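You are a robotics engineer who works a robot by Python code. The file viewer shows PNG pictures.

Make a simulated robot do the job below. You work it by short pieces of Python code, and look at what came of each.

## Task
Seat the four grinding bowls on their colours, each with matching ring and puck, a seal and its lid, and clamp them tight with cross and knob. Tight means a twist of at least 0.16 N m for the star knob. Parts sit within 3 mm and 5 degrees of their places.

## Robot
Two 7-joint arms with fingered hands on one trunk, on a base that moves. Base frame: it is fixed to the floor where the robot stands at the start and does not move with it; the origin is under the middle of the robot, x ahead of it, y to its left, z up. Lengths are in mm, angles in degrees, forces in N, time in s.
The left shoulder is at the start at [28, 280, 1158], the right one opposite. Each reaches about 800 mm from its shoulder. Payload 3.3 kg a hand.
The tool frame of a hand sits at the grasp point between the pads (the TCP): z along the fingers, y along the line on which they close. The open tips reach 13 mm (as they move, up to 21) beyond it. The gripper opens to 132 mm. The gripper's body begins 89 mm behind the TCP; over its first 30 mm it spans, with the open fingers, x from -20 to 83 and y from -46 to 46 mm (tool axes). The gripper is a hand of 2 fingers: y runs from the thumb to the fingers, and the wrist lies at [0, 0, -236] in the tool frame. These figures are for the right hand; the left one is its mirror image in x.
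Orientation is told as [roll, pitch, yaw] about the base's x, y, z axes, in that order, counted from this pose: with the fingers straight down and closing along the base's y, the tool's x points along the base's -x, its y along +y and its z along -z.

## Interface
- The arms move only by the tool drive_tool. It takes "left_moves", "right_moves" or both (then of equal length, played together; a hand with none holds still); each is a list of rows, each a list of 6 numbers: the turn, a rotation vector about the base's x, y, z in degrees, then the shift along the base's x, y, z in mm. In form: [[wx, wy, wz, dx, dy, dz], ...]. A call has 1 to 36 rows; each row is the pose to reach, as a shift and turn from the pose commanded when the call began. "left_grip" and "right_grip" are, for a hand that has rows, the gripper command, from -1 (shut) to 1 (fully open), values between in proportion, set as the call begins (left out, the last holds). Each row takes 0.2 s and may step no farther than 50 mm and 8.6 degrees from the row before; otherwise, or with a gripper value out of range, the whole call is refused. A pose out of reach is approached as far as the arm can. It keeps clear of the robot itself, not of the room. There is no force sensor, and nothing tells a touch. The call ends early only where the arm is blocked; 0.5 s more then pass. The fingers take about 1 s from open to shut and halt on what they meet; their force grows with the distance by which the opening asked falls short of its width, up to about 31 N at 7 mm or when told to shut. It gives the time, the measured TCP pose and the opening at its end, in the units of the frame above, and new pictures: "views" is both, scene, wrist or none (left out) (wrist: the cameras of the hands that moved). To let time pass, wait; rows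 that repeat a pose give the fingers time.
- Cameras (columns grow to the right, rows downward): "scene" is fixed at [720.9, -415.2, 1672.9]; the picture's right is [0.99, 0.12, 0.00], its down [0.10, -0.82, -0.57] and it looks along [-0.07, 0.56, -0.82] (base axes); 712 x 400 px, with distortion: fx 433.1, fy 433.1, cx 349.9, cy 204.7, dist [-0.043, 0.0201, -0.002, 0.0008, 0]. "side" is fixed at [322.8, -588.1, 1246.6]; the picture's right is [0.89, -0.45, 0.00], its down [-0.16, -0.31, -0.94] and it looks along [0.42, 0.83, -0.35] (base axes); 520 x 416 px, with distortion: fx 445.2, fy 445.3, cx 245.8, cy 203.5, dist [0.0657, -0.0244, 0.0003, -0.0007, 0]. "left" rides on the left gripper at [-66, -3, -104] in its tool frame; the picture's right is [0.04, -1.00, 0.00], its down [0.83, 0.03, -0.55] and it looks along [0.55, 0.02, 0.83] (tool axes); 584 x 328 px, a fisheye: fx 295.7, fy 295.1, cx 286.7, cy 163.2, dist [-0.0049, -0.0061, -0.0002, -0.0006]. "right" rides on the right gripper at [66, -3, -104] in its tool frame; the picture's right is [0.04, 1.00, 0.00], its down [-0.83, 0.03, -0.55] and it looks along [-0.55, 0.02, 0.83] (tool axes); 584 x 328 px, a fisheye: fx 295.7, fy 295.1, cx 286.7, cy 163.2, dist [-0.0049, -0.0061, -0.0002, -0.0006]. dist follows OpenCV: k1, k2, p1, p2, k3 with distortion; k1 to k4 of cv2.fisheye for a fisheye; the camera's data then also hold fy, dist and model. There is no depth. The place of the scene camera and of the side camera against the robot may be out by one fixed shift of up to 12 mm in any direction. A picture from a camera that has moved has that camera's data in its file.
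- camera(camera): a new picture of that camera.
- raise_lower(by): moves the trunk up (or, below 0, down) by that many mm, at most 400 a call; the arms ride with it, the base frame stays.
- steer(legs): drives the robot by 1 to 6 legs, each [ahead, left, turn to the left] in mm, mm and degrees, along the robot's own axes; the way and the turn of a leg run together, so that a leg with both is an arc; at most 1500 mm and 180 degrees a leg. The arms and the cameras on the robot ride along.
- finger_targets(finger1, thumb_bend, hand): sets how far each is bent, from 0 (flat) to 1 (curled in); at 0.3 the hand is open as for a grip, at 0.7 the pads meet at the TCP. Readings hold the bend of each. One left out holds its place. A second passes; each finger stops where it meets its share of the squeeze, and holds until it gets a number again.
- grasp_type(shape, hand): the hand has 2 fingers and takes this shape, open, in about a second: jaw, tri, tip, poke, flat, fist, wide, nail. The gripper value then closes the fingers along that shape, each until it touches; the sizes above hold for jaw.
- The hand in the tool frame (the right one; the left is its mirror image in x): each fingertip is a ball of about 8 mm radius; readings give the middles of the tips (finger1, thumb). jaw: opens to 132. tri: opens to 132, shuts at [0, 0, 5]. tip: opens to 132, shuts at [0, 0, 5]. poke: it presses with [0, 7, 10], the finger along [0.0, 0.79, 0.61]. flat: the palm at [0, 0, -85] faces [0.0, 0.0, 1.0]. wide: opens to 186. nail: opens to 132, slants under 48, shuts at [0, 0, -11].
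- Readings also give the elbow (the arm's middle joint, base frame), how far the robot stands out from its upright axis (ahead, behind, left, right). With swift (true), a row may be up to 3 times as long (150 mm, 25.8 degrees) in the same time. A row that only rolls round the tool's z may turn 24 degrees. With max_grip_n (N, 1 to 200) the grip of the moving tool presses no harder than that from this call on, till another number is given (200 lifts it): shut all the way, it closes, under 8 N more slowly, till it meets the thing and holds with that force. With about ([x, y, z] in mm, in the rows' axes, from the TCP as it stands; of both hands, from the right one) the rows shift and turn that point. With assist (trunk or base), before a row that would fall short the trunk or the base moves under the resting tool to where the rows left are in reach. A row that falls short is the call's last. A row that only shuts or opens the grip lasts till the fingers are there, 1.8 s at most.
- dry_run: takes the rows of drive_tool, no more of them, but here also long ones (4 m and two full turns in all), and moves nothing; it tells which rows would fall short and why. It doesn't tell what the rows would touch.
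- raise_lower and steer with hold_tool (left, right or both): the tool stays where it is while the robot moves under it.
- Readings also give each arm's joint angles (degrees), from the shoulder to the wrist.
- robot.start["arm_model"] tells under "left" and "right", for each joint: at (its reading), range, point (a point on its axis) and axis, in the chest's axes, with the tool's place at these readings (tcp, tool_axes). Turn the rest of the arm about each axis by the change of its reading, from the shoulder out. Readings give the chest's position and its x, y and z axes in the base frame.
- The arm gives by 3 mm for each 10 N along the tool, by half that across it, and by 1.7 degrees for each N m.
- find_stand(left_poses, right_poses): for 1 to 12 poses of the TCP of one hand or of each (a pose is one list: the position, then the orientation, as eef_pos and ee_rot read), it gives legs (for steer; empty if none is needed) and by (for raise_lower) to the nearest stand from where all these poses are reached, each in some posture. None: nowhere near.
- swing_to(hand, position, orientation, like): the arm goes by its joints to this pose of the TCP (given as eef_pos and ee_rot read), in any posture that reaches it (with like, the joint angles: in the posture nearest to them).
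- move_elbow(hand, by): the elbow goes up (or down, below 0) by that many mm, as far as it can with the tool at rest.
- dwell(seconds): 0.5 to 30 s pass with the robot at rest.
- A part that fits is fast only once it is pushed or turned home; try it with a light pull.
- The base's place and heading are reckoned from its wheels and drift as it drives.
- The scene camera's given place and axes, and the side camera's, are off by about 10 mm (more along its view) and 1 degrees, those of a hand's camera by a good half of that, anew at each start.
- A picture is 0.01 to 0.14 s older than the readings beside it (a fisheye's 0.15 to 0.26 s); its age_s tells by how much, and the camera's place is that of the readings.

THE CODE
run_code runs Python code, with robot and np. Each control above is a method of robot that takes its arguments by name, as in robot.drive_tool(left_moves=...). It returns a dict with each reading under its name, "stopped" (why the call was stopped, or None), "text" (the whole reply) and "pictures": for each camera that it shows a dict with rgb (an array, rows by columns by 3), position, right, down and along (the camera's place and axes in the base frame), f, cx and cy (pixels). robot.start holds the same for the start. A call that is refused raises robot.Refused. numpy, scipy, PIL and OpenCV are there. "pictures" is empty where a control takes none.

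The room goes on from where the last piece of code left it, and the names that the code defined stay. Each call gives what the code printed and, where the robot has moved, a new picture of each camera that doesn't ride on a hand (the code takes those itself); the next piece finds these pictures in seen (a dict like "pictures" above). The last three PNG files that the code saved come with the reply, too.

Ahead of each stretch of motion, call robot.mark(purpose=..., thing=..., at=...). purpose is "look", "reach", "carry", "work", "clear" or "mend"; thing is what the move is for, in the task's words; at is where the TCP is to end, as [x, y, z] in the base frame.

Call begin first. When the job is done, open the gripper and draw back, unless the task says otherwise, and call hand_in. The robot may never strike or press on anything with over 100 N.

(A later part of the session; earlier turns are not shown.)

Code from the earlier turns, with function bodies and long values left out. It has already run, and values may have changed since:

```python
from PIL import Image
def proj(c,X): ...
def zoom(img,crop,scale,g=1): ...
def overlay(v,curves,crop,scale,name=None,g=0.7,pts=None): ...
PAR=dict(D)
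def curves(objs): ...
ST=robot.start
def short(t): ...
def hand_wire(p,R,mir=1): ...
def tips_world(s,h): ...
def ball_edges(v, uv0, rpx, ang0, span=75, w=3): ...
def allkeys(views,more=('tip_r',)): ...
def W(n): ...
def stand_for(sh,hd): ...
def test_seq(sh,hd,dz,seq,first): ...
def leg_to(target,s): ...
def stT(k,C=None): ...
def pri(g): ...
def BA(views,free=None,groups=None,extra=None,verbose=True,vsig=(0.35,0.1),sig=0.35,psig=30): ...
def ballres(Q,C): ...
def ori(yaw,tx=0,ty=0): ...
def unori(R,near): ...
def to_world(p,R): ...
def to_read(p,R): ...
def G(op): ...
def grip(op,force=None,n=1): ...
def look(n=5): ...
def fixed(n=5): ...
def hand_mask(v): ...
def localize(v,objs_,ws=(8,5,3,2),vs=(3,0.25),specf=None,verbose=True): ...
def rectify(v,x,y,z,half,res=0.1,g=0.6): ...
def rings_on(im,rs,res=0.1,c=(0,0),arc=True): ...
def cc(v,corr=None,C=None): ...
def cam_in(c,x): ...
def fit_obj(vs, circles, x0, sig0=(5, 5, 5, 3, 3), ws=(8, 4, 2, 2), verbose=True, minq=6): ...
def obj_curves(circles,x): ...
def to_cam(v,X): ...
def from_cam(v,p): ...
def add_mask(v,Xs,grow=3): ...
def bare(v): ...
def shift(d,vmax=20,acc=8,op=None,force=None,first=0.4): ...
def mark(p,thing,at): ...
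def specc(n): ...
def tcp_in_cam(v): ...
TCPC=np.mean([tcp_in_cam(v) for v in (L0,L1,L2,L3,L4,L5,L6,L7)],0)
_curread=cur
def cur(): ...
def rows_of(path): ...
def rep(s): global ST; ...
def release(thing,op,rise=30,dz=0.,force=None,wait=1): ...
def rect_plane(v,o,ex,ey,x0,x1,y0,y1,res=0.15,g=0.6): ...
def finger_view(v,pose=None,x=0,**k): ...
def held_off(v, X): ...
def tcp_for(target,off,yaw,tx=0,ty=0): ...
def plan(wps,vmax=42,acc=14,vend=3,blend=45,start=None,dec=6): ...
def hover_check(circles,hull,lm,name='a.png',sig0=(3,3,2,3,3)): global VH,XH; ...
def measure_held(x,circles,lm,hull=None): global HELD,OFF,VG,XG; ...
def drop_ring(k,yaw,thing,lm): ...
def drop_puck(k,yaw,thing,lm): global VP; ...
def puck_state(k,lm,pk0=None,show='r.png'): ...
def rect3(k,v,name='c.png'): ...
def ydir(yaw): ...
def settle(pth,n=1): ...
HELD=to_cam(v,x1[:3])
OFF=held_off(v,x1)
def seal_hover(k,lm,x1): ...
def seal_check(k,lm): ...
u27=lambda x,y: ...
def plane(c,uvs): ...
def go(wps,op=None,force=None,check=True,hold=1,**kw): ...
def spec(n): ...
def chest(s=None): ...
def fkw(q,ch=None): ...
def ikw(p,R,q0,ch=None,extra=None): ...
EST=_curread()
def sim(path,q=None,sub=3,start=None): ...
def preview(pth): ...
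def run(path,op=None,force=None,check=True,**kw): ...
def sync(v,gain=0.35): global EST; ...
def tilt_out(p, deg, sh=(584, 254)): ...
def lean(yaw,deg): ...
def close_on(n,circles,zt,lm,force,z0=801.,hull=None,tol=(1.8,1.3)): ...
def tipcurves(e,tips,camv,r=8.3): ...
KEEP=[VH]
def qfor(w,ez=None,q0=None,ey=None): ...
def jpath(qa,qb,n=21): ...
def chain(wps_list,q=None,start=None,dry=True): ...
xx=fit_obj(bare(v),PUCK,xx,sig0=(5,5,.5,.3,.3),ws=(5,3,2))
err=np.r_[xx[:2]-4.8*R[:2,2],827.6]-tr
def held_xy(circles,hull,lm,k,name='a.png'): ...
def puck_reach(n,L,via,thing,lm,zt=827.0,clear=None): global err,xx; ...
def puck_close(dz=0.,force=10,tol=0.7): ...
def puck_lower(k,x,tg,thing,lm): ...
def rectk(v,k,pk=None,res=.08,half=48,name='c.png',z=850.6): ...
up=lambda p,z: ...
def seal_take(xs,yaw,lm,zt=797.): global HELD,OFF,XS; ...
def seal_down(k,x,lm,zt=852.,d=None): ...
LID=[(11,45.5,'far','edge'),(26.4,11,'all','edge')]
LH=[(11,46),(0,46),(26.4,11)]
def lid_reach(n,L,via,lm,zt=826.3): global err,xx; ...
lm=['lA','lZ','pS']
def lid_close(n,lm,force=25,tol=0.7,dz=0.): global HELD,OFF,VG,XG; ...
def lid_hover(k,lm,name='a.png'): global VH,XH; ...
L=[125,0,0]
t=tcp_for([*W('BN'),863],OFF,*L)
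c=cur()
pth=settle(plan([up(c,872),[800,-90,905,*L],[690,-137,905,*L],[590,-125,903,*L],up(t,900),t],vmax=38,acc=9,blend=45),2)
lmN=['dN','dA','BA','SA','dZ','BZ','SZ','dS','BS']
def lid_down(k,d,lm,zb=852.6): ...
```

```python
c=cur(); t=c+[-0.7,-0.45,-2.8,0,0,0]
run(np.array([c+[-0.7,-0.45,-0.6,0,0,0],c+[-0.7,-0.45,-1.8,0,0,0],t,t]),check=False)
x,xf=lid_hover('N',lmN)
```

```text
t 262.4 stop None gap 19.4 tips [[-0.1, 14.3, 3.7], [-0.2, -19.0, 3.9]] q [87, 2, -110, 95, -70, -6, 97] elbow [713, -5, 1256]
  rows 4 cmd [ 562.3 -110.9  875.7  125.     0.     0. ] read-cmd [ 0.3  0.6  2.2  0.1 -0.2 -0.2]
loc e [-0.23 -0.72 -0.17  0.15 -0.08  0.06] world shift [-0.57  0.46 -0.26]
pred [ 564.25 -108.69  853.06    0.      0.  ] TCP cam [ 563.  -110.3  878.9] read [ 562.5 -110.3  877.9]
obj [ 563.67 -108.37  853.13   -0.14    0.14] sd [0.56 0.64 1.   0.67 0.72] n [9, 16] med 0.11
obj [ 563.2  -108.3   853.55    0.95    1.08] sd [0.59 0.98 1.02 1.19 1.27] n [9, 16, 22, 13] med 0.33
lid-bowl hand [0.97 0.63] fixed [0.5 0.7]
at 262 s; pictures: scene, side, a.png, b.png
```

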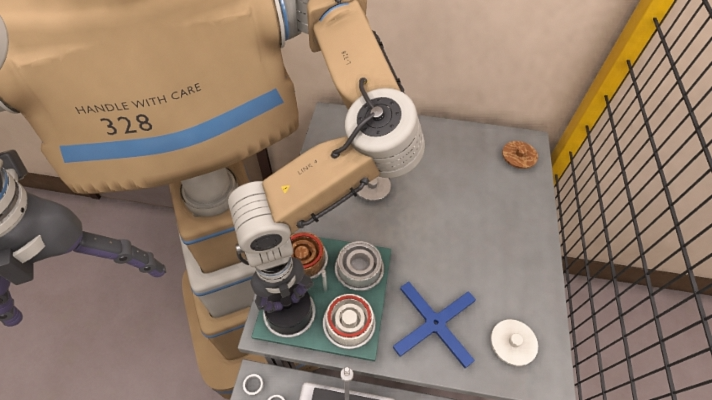

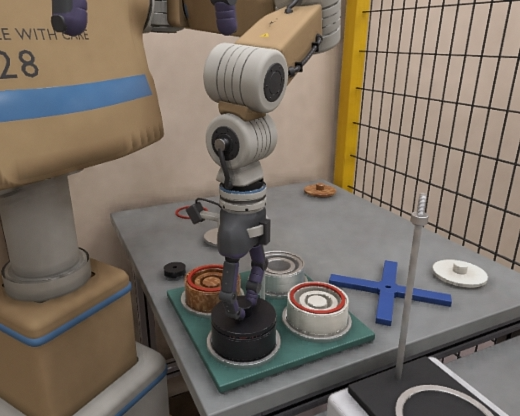

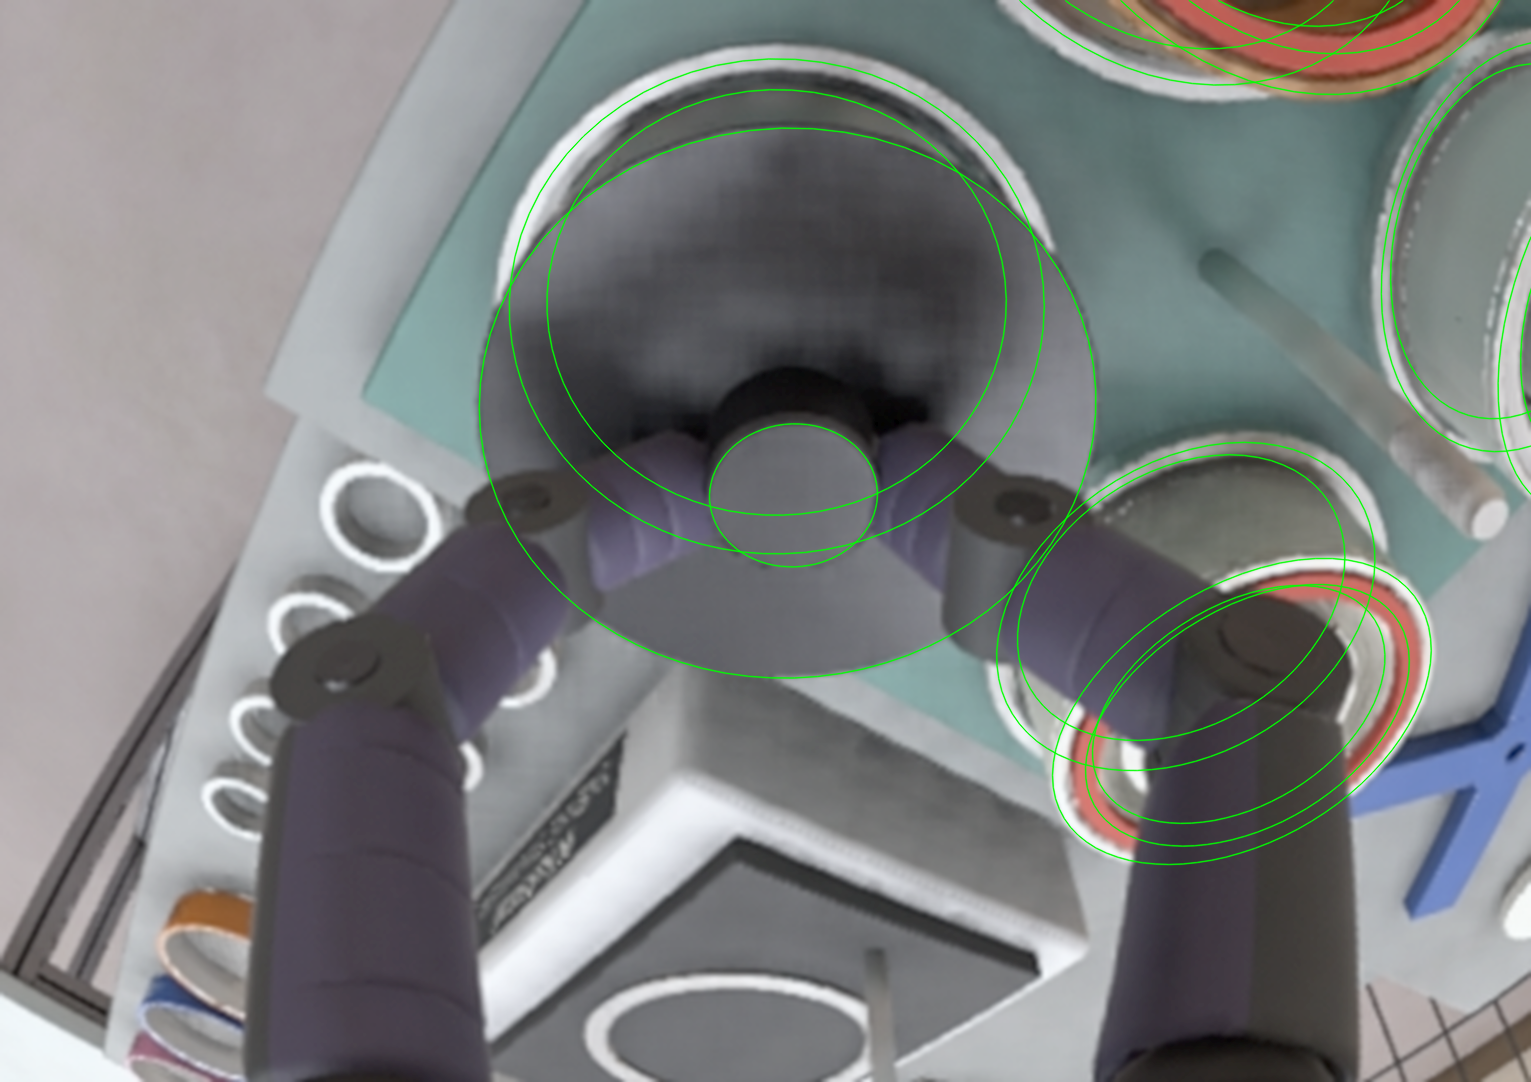

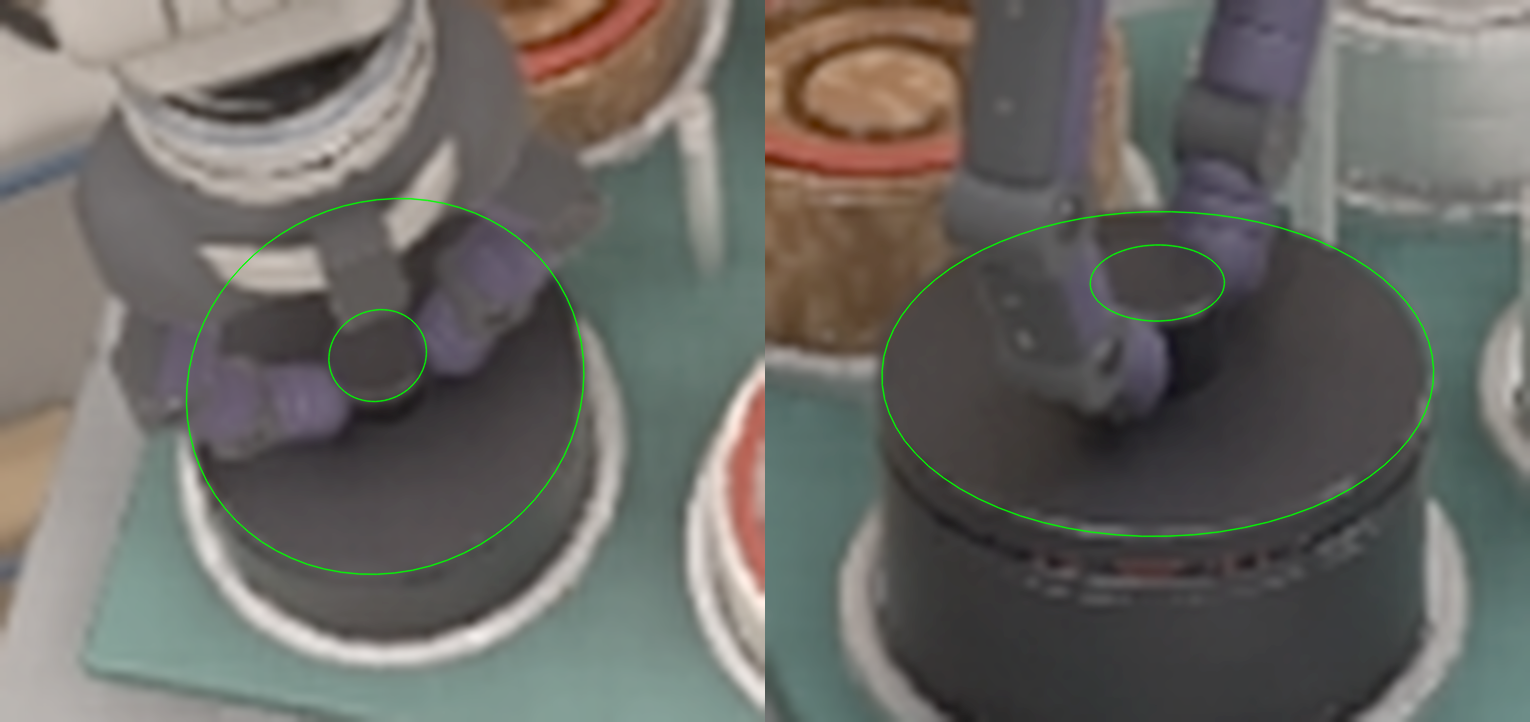

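```python
PAR['LNx'],PAR['LNy']=563.5,-108.4
c=cur(); mark('clear','nitride lid',up(c,905))
run(np.array([c+[0,0,2.2,0,0,0]]),op=40,check=False)
c=cur(); L=lean(138,14); mark('reach','zirconia lid',np.r_[W('lZ'),826])
lm=['lA']
lid_reach('lZ',L,[up(c,908),[680,-135,908,128,0,0],[900,-115,885,*lean(136,12)]],lm,zt=826.0)
```

```text
t 263.1 stop None gap 26.4 tips [[-0.6, 16.5, 4.4], [0.2, -22.1, 4.8]] q [87, 2, -110, 95, -70, -6, 97] elbow [717, -8, 1259]
  rows 1 cmd [ 562.3 -110.9  877.9  125.     0.     0. ] read-cmd [ 0.4 -1.2  0.5  0.1 -0.3 -0.1]
elbow y max 111.0 end q [75, 22, -135, 19, -37, 30, 43] elbow [ 791.   71. 1190.] err 0.0 | ok
t 267.1 stop None gap 43.9 tips [[-0.6, 29.0, 5.4], [-0.6, -31.0, 5.1]] q [74, 21, -137, 16, -37, 32, 44] elbow [787, 68, 1185]
  rows 19 cmd [1016.3 -104.1  826.   138.    -9.4  -10.4] read-cmd [ 3.4  0.1  0.6 -0.   0.  -0.1]
loc e [-0.79  0.58 -1.98  0.09 -0.   -0.01] world shift [-1.34  0.17  1.75]
cam-est [0.6 0.6 0.8] read-est [3.4 0.1 0.6]
obj [1017.13 -104.91  800.97    0.02    0.05] sd [0.38 0.38 0.44 0.25 0.24] n [14, 25] med 0.11
[1016.9 -103.5  826.6] [-0.6 -0.6 -0.6] [-0.   0.9 -0. ]
at 267 s; pictures: scene, side, a.png
```

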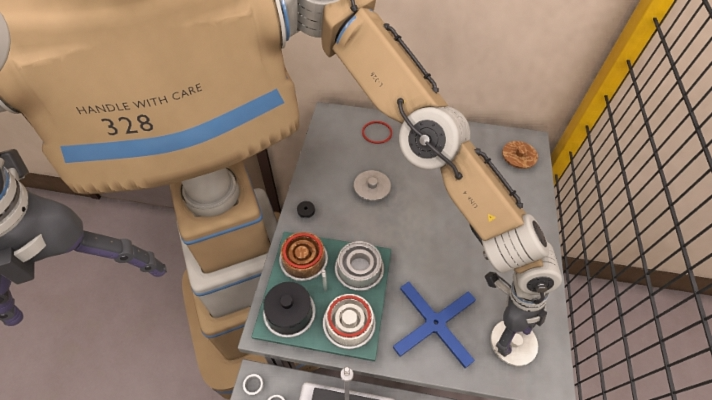

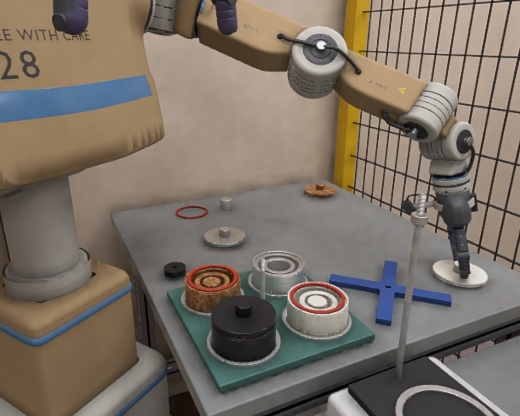

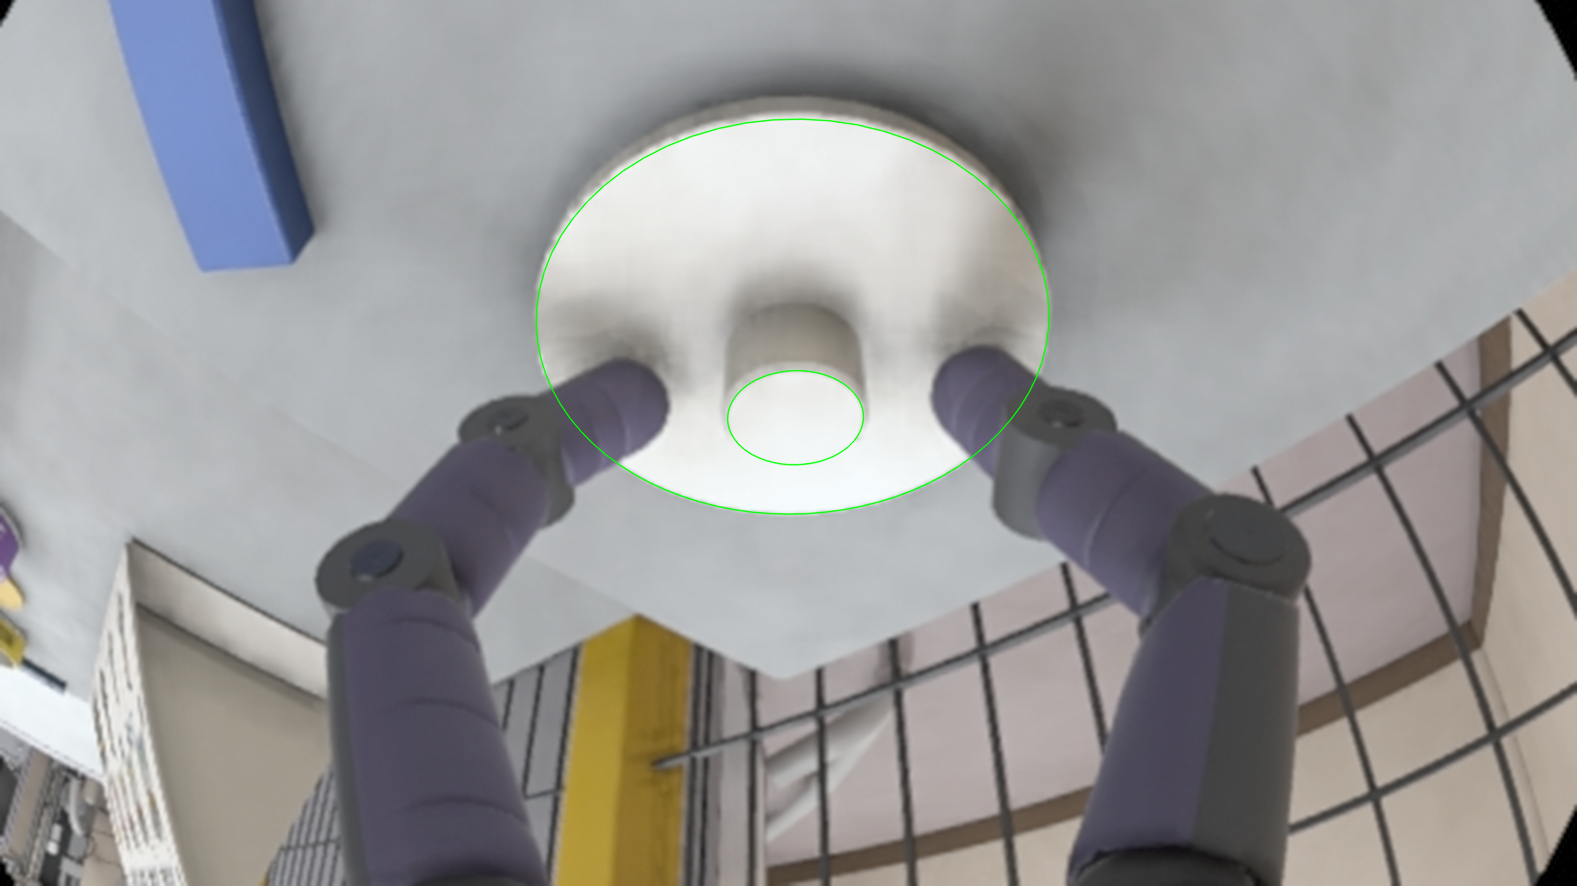

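```python
lid_close('lZ',lm,force=28)
S,D_=fixed(8); xn=fit_obj([S,D_],LID,[*W('LN'),853.2,0,0],sig0=(3,3,3,3,3),ws=(3,2,2))
```

```text
t 267.8 stop None gap 30.2 tips [[-0.3, 23.6, 5.2], [0.6, -23.0, 4.9]] q [74, 21, -137, 16, -37, 32, 44] elbow [787, 68, 1185]
loc e [-1.56 -0.04 -1.96  0.08  0.01 -0.01] world shift [-2.16 -0.09  1.28]
obj [1017.18 -104.93  800.94    0.04    0.11] sd [0.43 0.33 0.44 0.25 0.25] n [12, 27] med 0.15
OFF [-5.7  -0.42 25.35] ball mid - lid [ 0.09 -1.05 21.11] along tool x 0.77
obj [ 563.24 -107.27  852.87    1.04   -0.19] sd [0.44 0.73 0.77 0.99 1.06] n [22, 14, 24, 10] med 0.15
at 268 s; pictures: scene, side, g.png
```

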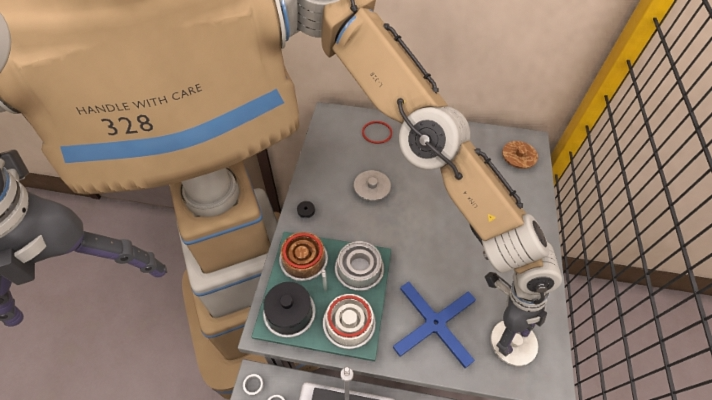

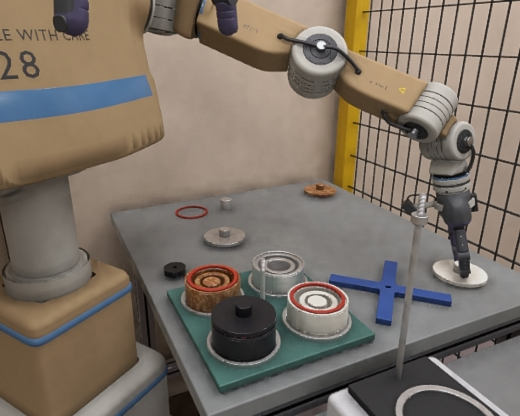

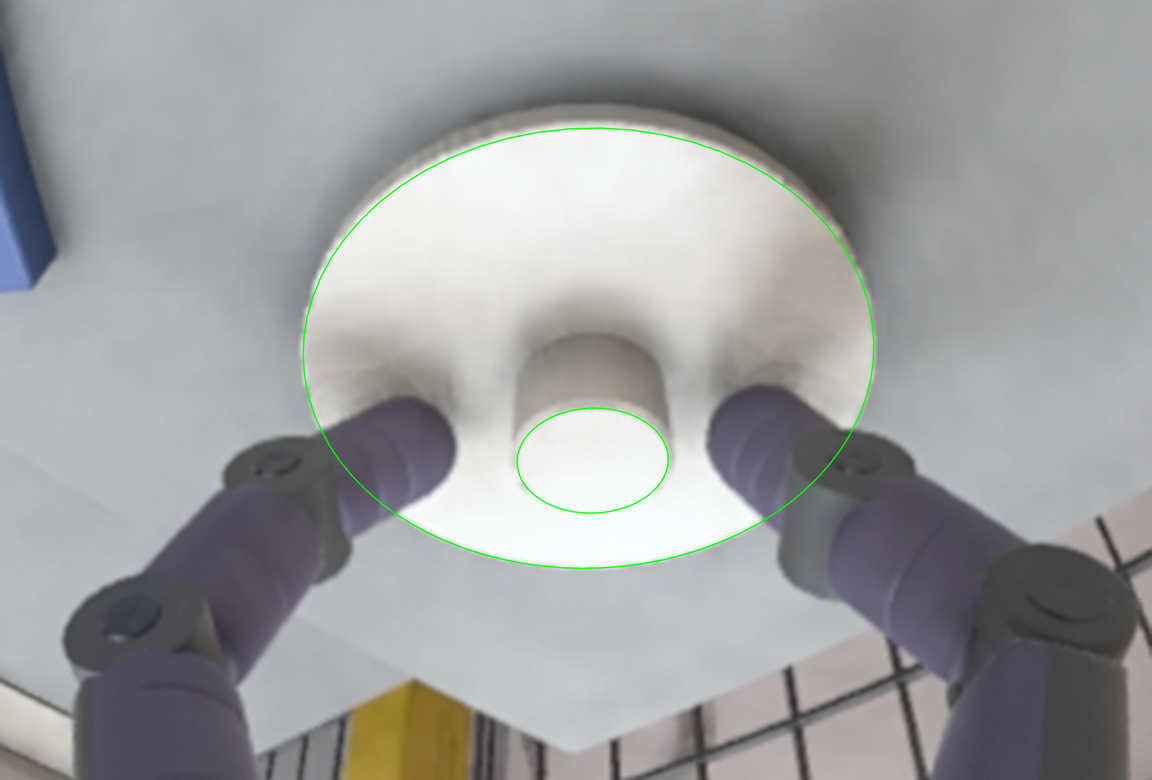

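```python
s=robot.camera(camera='left'); print(s['text'][:1500]); print(ST['text'][:1500])
Image.fromarray(zoom(s['pictures']['left']['rgb'],(100,0,484,260),3,.7)).save('g.png')
```

```text
taken
time: 267.8
left_eef_pos: [1017.8, -105.9, 827.2]
left_ee_rot: [0.0, 14.1, 137.8]
left_finger_gap: 30.2
left_shape: jaw
left_bend: [0.6, 0.62]
left_fingertips: [[-0.3, 23.6, 5.2], [0.6, -23.0, 4.9]]
left_joint angles: [74.0, 21.0, -137.0, 16.3, -37.0, 32.5, 43.7]
left_elbow: [787.1, 68.0, 1184.7]
right_eef_pos: [424.3, -269.2, 1244.5]
right_ee_rot: [-0.2, 0.1, -59.8]
right_finger_gap: 132.0
right_shape: jaw
right_bend: [0.3, 0.3]
right_fingertips: [[0.2, 74.0, 5.4], [-0.3, -74.2, 5.4]]
right_joint angles: [142.9, -2.2, -120.7, 70.6, -84.0, 59.1, 60.7]
right_elbow: [222.9, -173.9, 1506.3]
left joints allow a turn about the tool's z of: [220.0, -130.0]
trunk travel left (down, up): [-566.0, 195.0]
robot x, y, heading: [327.0, 129.3, -59.8]
stands out: [572.0, 300.0, 537.0, 340.0]
chest position: [333.6, 125.5, 1283.5]
chest axes: [[0.5029, -0.8643, -0.0123], [0.8643, 0.5029, -0.001], [0.007, -0.0101, 0.9999]]
at 268 s; pictures: g.png
```

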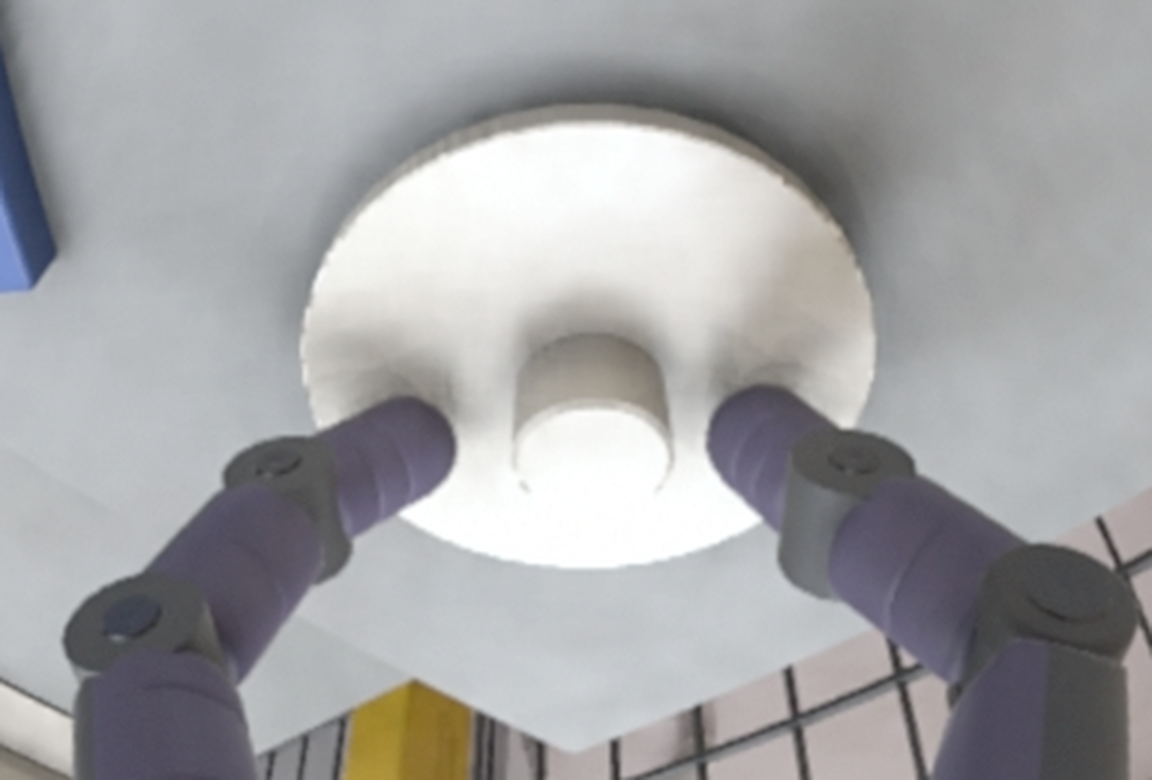

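```python
s=robot.dwell(seconds=1.0); rep(s)
def lid_meas(n,lm):
    global HELD,OFF,VG,XG
    R=ori(*EST[3:]); v=look(); localize(v,lm+[n],ws=(6,4,2,2)); x=fit_obj(v,LID,xx,sig0=(5,5,.5,.3,.3),ws=(5,3,2,2)); HELD=to_cam(v,x[:3]); OFF=held_off(v,x); VG,XG=v,x
    ball=from_cam(v,TCPC)+R@np.mean(ST['left_fingertips'],0); print('OFF',OFF.round(2),'ball mid - lid',(ball-x[:3]).round(2),'along tool x',((R[:2,0]/np.linalg.norm(R[:2,0]))@(ball-x[:3])[:2]).round(2))
    overlay(v,curves(lm)+obj_curves(LID,x),(100,0,484,260),3,'g.png')
lid_meas('lZ',lm)
```

```text
t 268.8 stop None gap 19.9 tips [[-0.3, 16.8, 4.4], [0.2, -15.4, 3.4]] q [74, 21, -137, 16, -37, 32, 44] elbow [787, 68, 1185]
loc e [-0.89  0.11 -2.93  0.05  0.01 -0.  ] world shift [-2.13  0.81  2.05]
obj [1017.2  -104.89  800.88    0.07    0.11] sd [0.43 0.46 0.44 0.28 0.28] n [7, 9] med 0.12
OFF [-6.37  1.45 24.28] ball mid - lid [ 1.4  -0.25 21.3 ] along tool x 1.21
at 269 s; pictures: scene, side, g.png
```

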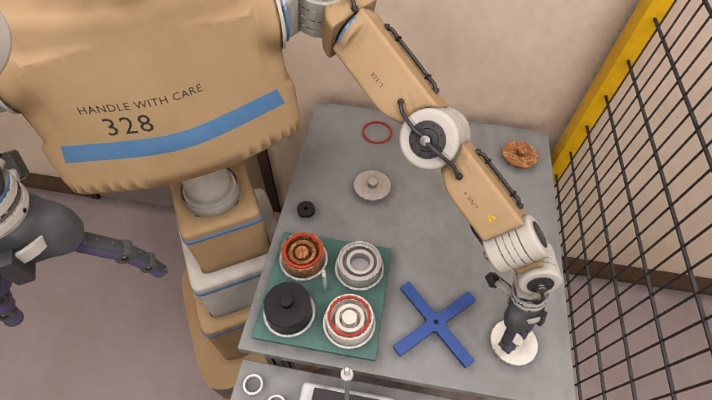

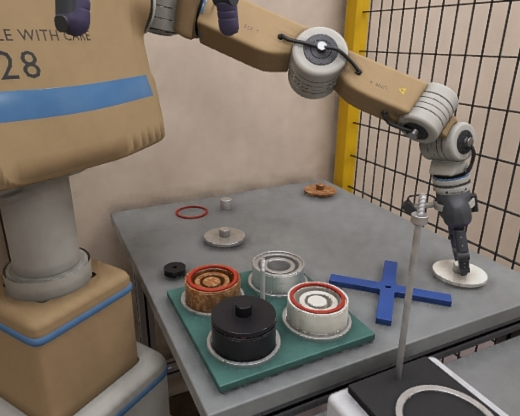

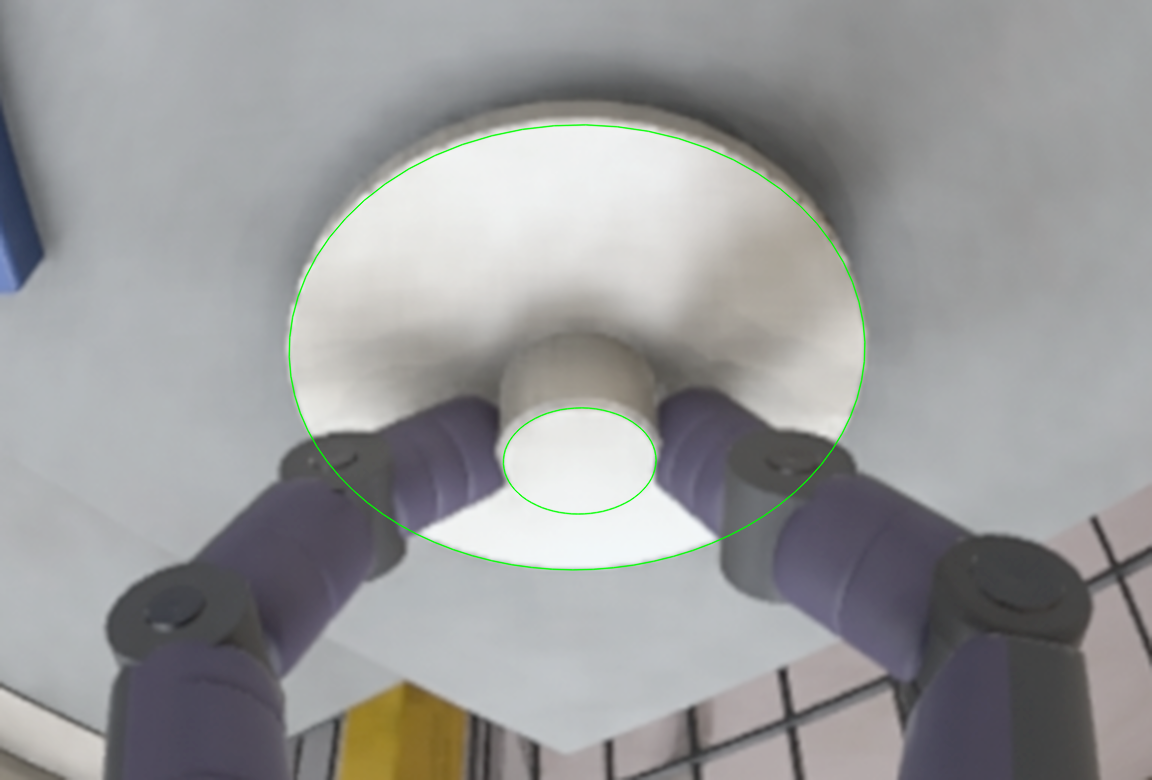

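```python
L=lean(108,14); t=tcp_for([*W('BZ'),863],OFF,*L); c=cur(); print(t)
mark('carry','zirconia lid',up(t,879))
pth=settle(plan([up(c+[-6,3,0,0,0,0],865),[850,-108,900,*lean(122,14)],up(t,901),t],vmax=34,acc=8,blend=40),3); o=preview(pth); run(pth)
lmZ=['dN','dZ','dS','BS','RS','dA','BA']
x,xf=lid_hover('Z',lmZ); KEEP.append(VH)
```

```text
[ 687.97934833 -113.04553875  888.0987477   108.          -13.31479123   -4.32623792]
elbow y max 138.0 end q [88, 27, -111, 108, -64, -22, 66] elbow [ 812.   71. 1262.] err 0.0 | ok
t 273.4 stop None gap 19.6 tips [[-0.3, 16.8, 4.4], [0.2, -15.4, 3.4]] q [87, 27, -109, 109, -65, -23, 67] elbow [810, 73, 1258]
  rows 19 cmd [ 688.  -113.   888.1  108.   -13.3   -4.3] read-cmd [-1.5  0.1 -0.8 -0.  -0.2  0.1]
loc e [ 1.34 -0.04 -0.8  -0.01  0.03 -0.09] world shift [1.12 0.95 0.52]
pred [ 685.79 -112.11  863.11    0.      0.  ] TCP cam [ 687.4 -111.9  888.2] read [ 686.4 -113.   887.3]
obj [ 685.03 -110.32  862.92   -1.84   -0.77] sd [0.36 0.81 0.71 0.55 0.7 ] n [11, 10] med 0.16
obj [ 685.56 -110.95  863.28   -0.47   -0.01] sd [0.65 0.82 0.83 1.27 1.08] n [18, 16, 17, 16] med 0.2
lid-bowl hand [-1.47  2.88] fixed [-0.94  2.25]
at 273 s; pictures: scene, side, a.png, b.png
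```

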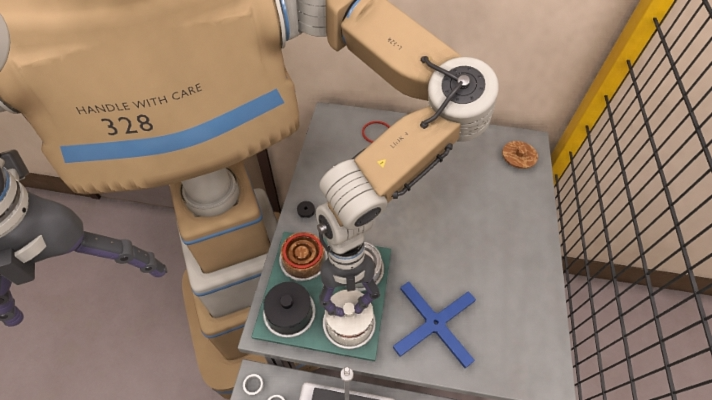

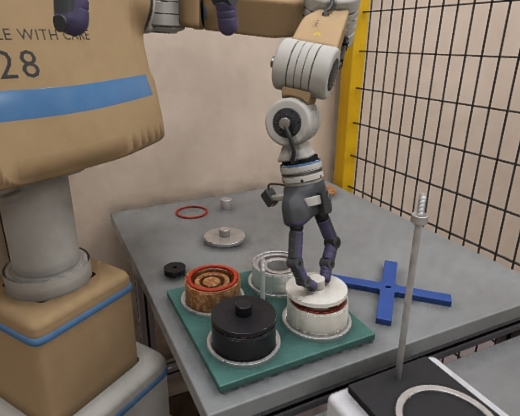

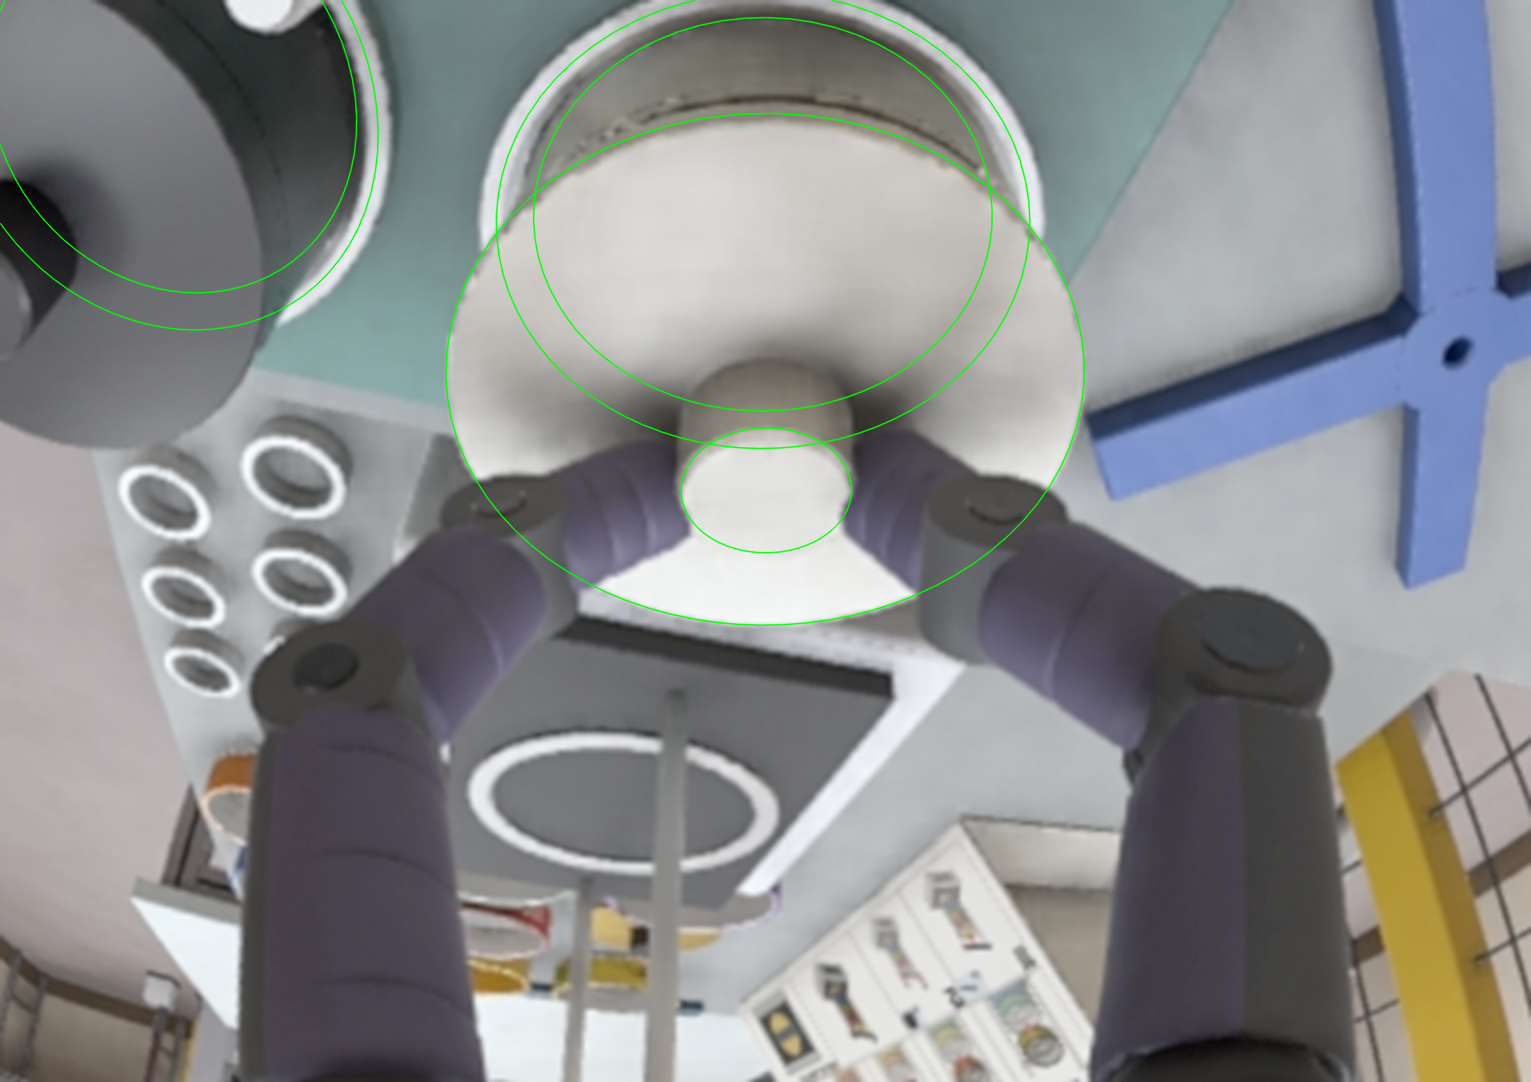

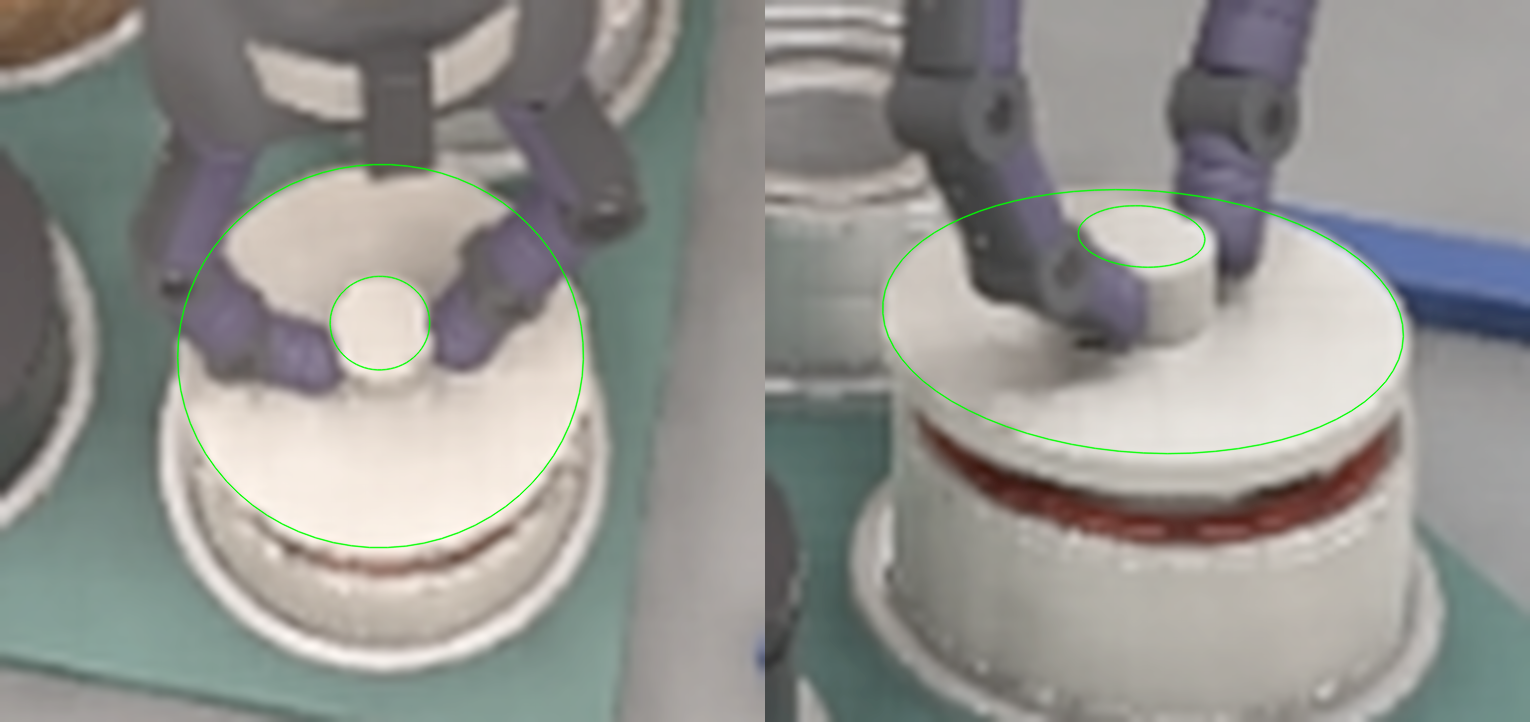

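```python
c=cur(); t=c.copy(); t[:2]+=[0.2,-0.8]; t[2]=852.3-(ori(*c[3:])@OFF)[2]
go([up(t,c[2]-3),t],vmax=6,acc=4,blend=2,hold=2)
x,xf=lid_hover('Z',lmZ)
```

```text
t 274.5 stop None gap 19.6 tips [[-0.3, 16.8, 4.4], [0.2, -15.4, 3.4]] q [85, 27, -110, 107, -64, -24, 65] elbow [809, 73, 1251]
  rows 5 cmd [ 688.2 -113.8  877.4  108.   -13.3   -4.3] read-cmd [-0.8  0.9 -0.1 -0.  -0.3  0.1]
loc e [ 0.94  1.4   0.22  0.04  0.06 -0.06] world shift [ 1.2  -0.81  0.9 ]
pred [ 685.61 -112.9   853.87    0.      0.  ] TCP cam [ 687.2 -112.7  879. ] read [ 687.3 -113.   877.3]
obj [ 685.07 -112.02  853.75    0.3     0.41] sd [0.4  0.88 0.75 0.57 0.79] n [11, 11] med 0.17
obj [ 685.2  -111.52  854.12    0.56    0.63] sd [0.66 0.83 0.83 1.31 1.07] n [19, 16, 19, 16] med 0.24
lid-bowl hand [-1.43  1.18] fixed [-1.3   1.68]
at 275 s; pictures: scene, side, a.png, b.png
```

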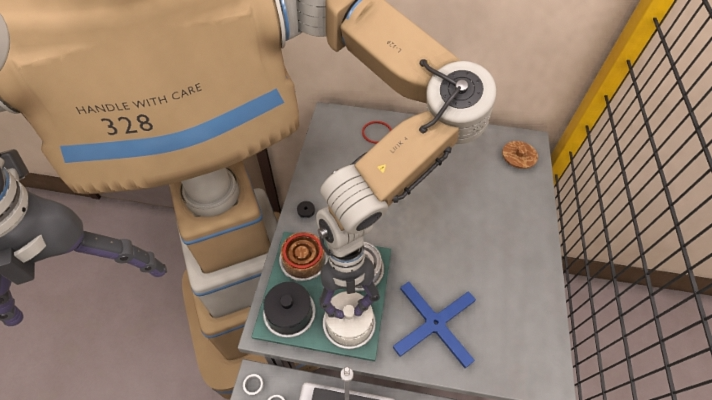

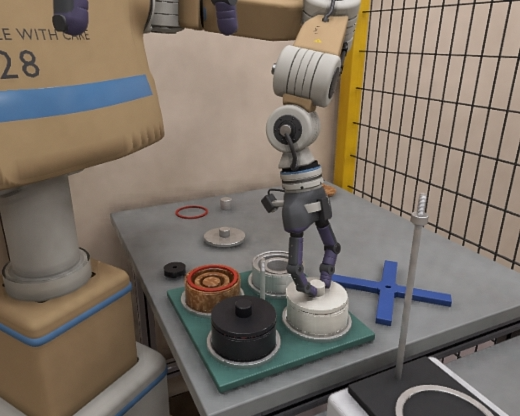

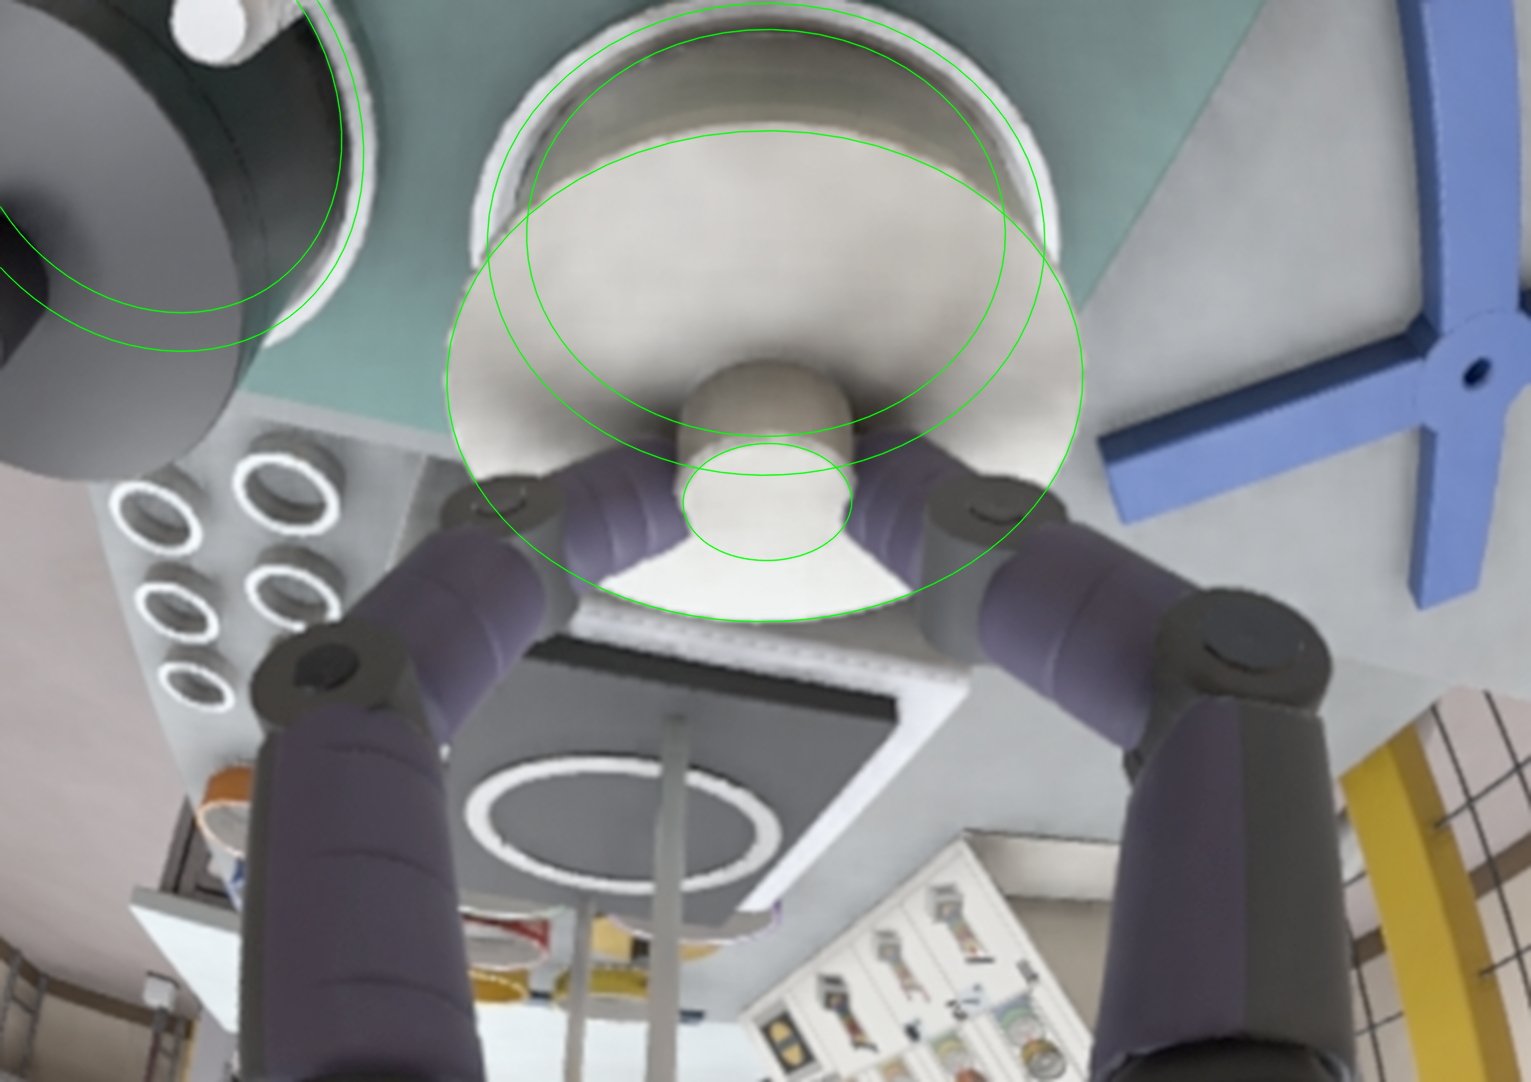

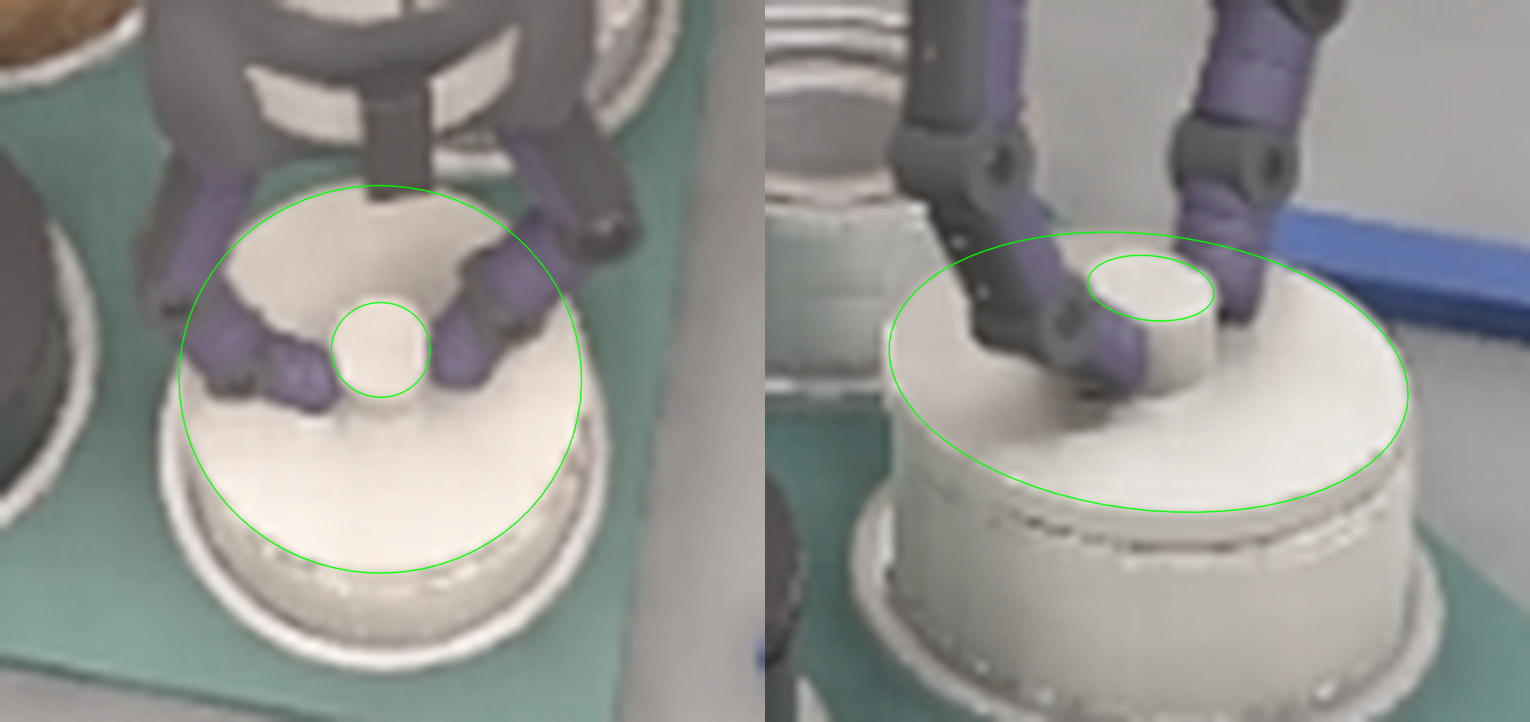

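```python
c=cur(); d=np.array([1.2,-0.6,0,0,0,0]); t=c+d+[0,0,-2.8,0,0,0]
run(np.array([c+d,c+d+[0,0,-1.4,0,0,0],t,t]),check=False)
x,xf=lid_hover('Z',lmZ)
```

```text
t 275.5 stop None gap 19.9 tips [[-0.3, 16.8, 4.4], [0.2, -15.2, 3.1]] q [85, 27, -110, 106, -64, -24, 64] elbow [809, 73, 1251]
  rows 4 cmd [ 689.4 -114.4  874.6  108.   -13.3   -4.3] read-cmd [-0.1  0.8  1.5 -0.  -0.3  0.1]
loc e [-0.21 -0.11 -0.31 -0.    0.1  -0.06] world shift [-0.28  0.23  0.13]
pred [ 687.05 -114.11  853.77    0.      0.  ] TCP cam [ 688.6 -113.9  878.9] read [ 689.3 -113.7  876.1]
obj [ 686.23 -113.18  853.96    0.33    0.43] sd [0.45 0.96 0.85 0.54 0.89] n [11, 11] med 0.12
obj [ 686.65 -112.4   853.81    0.92    0.61] sd [0.63 0.79 0.8  1.15 1.04] n [19, 16, 20, 16] med 0.2
lid-bowl hand [-0.27  0.02] fixed [0.15 0.8 ]
at 276 s; pictures: scene, side, a.png, b.png
```

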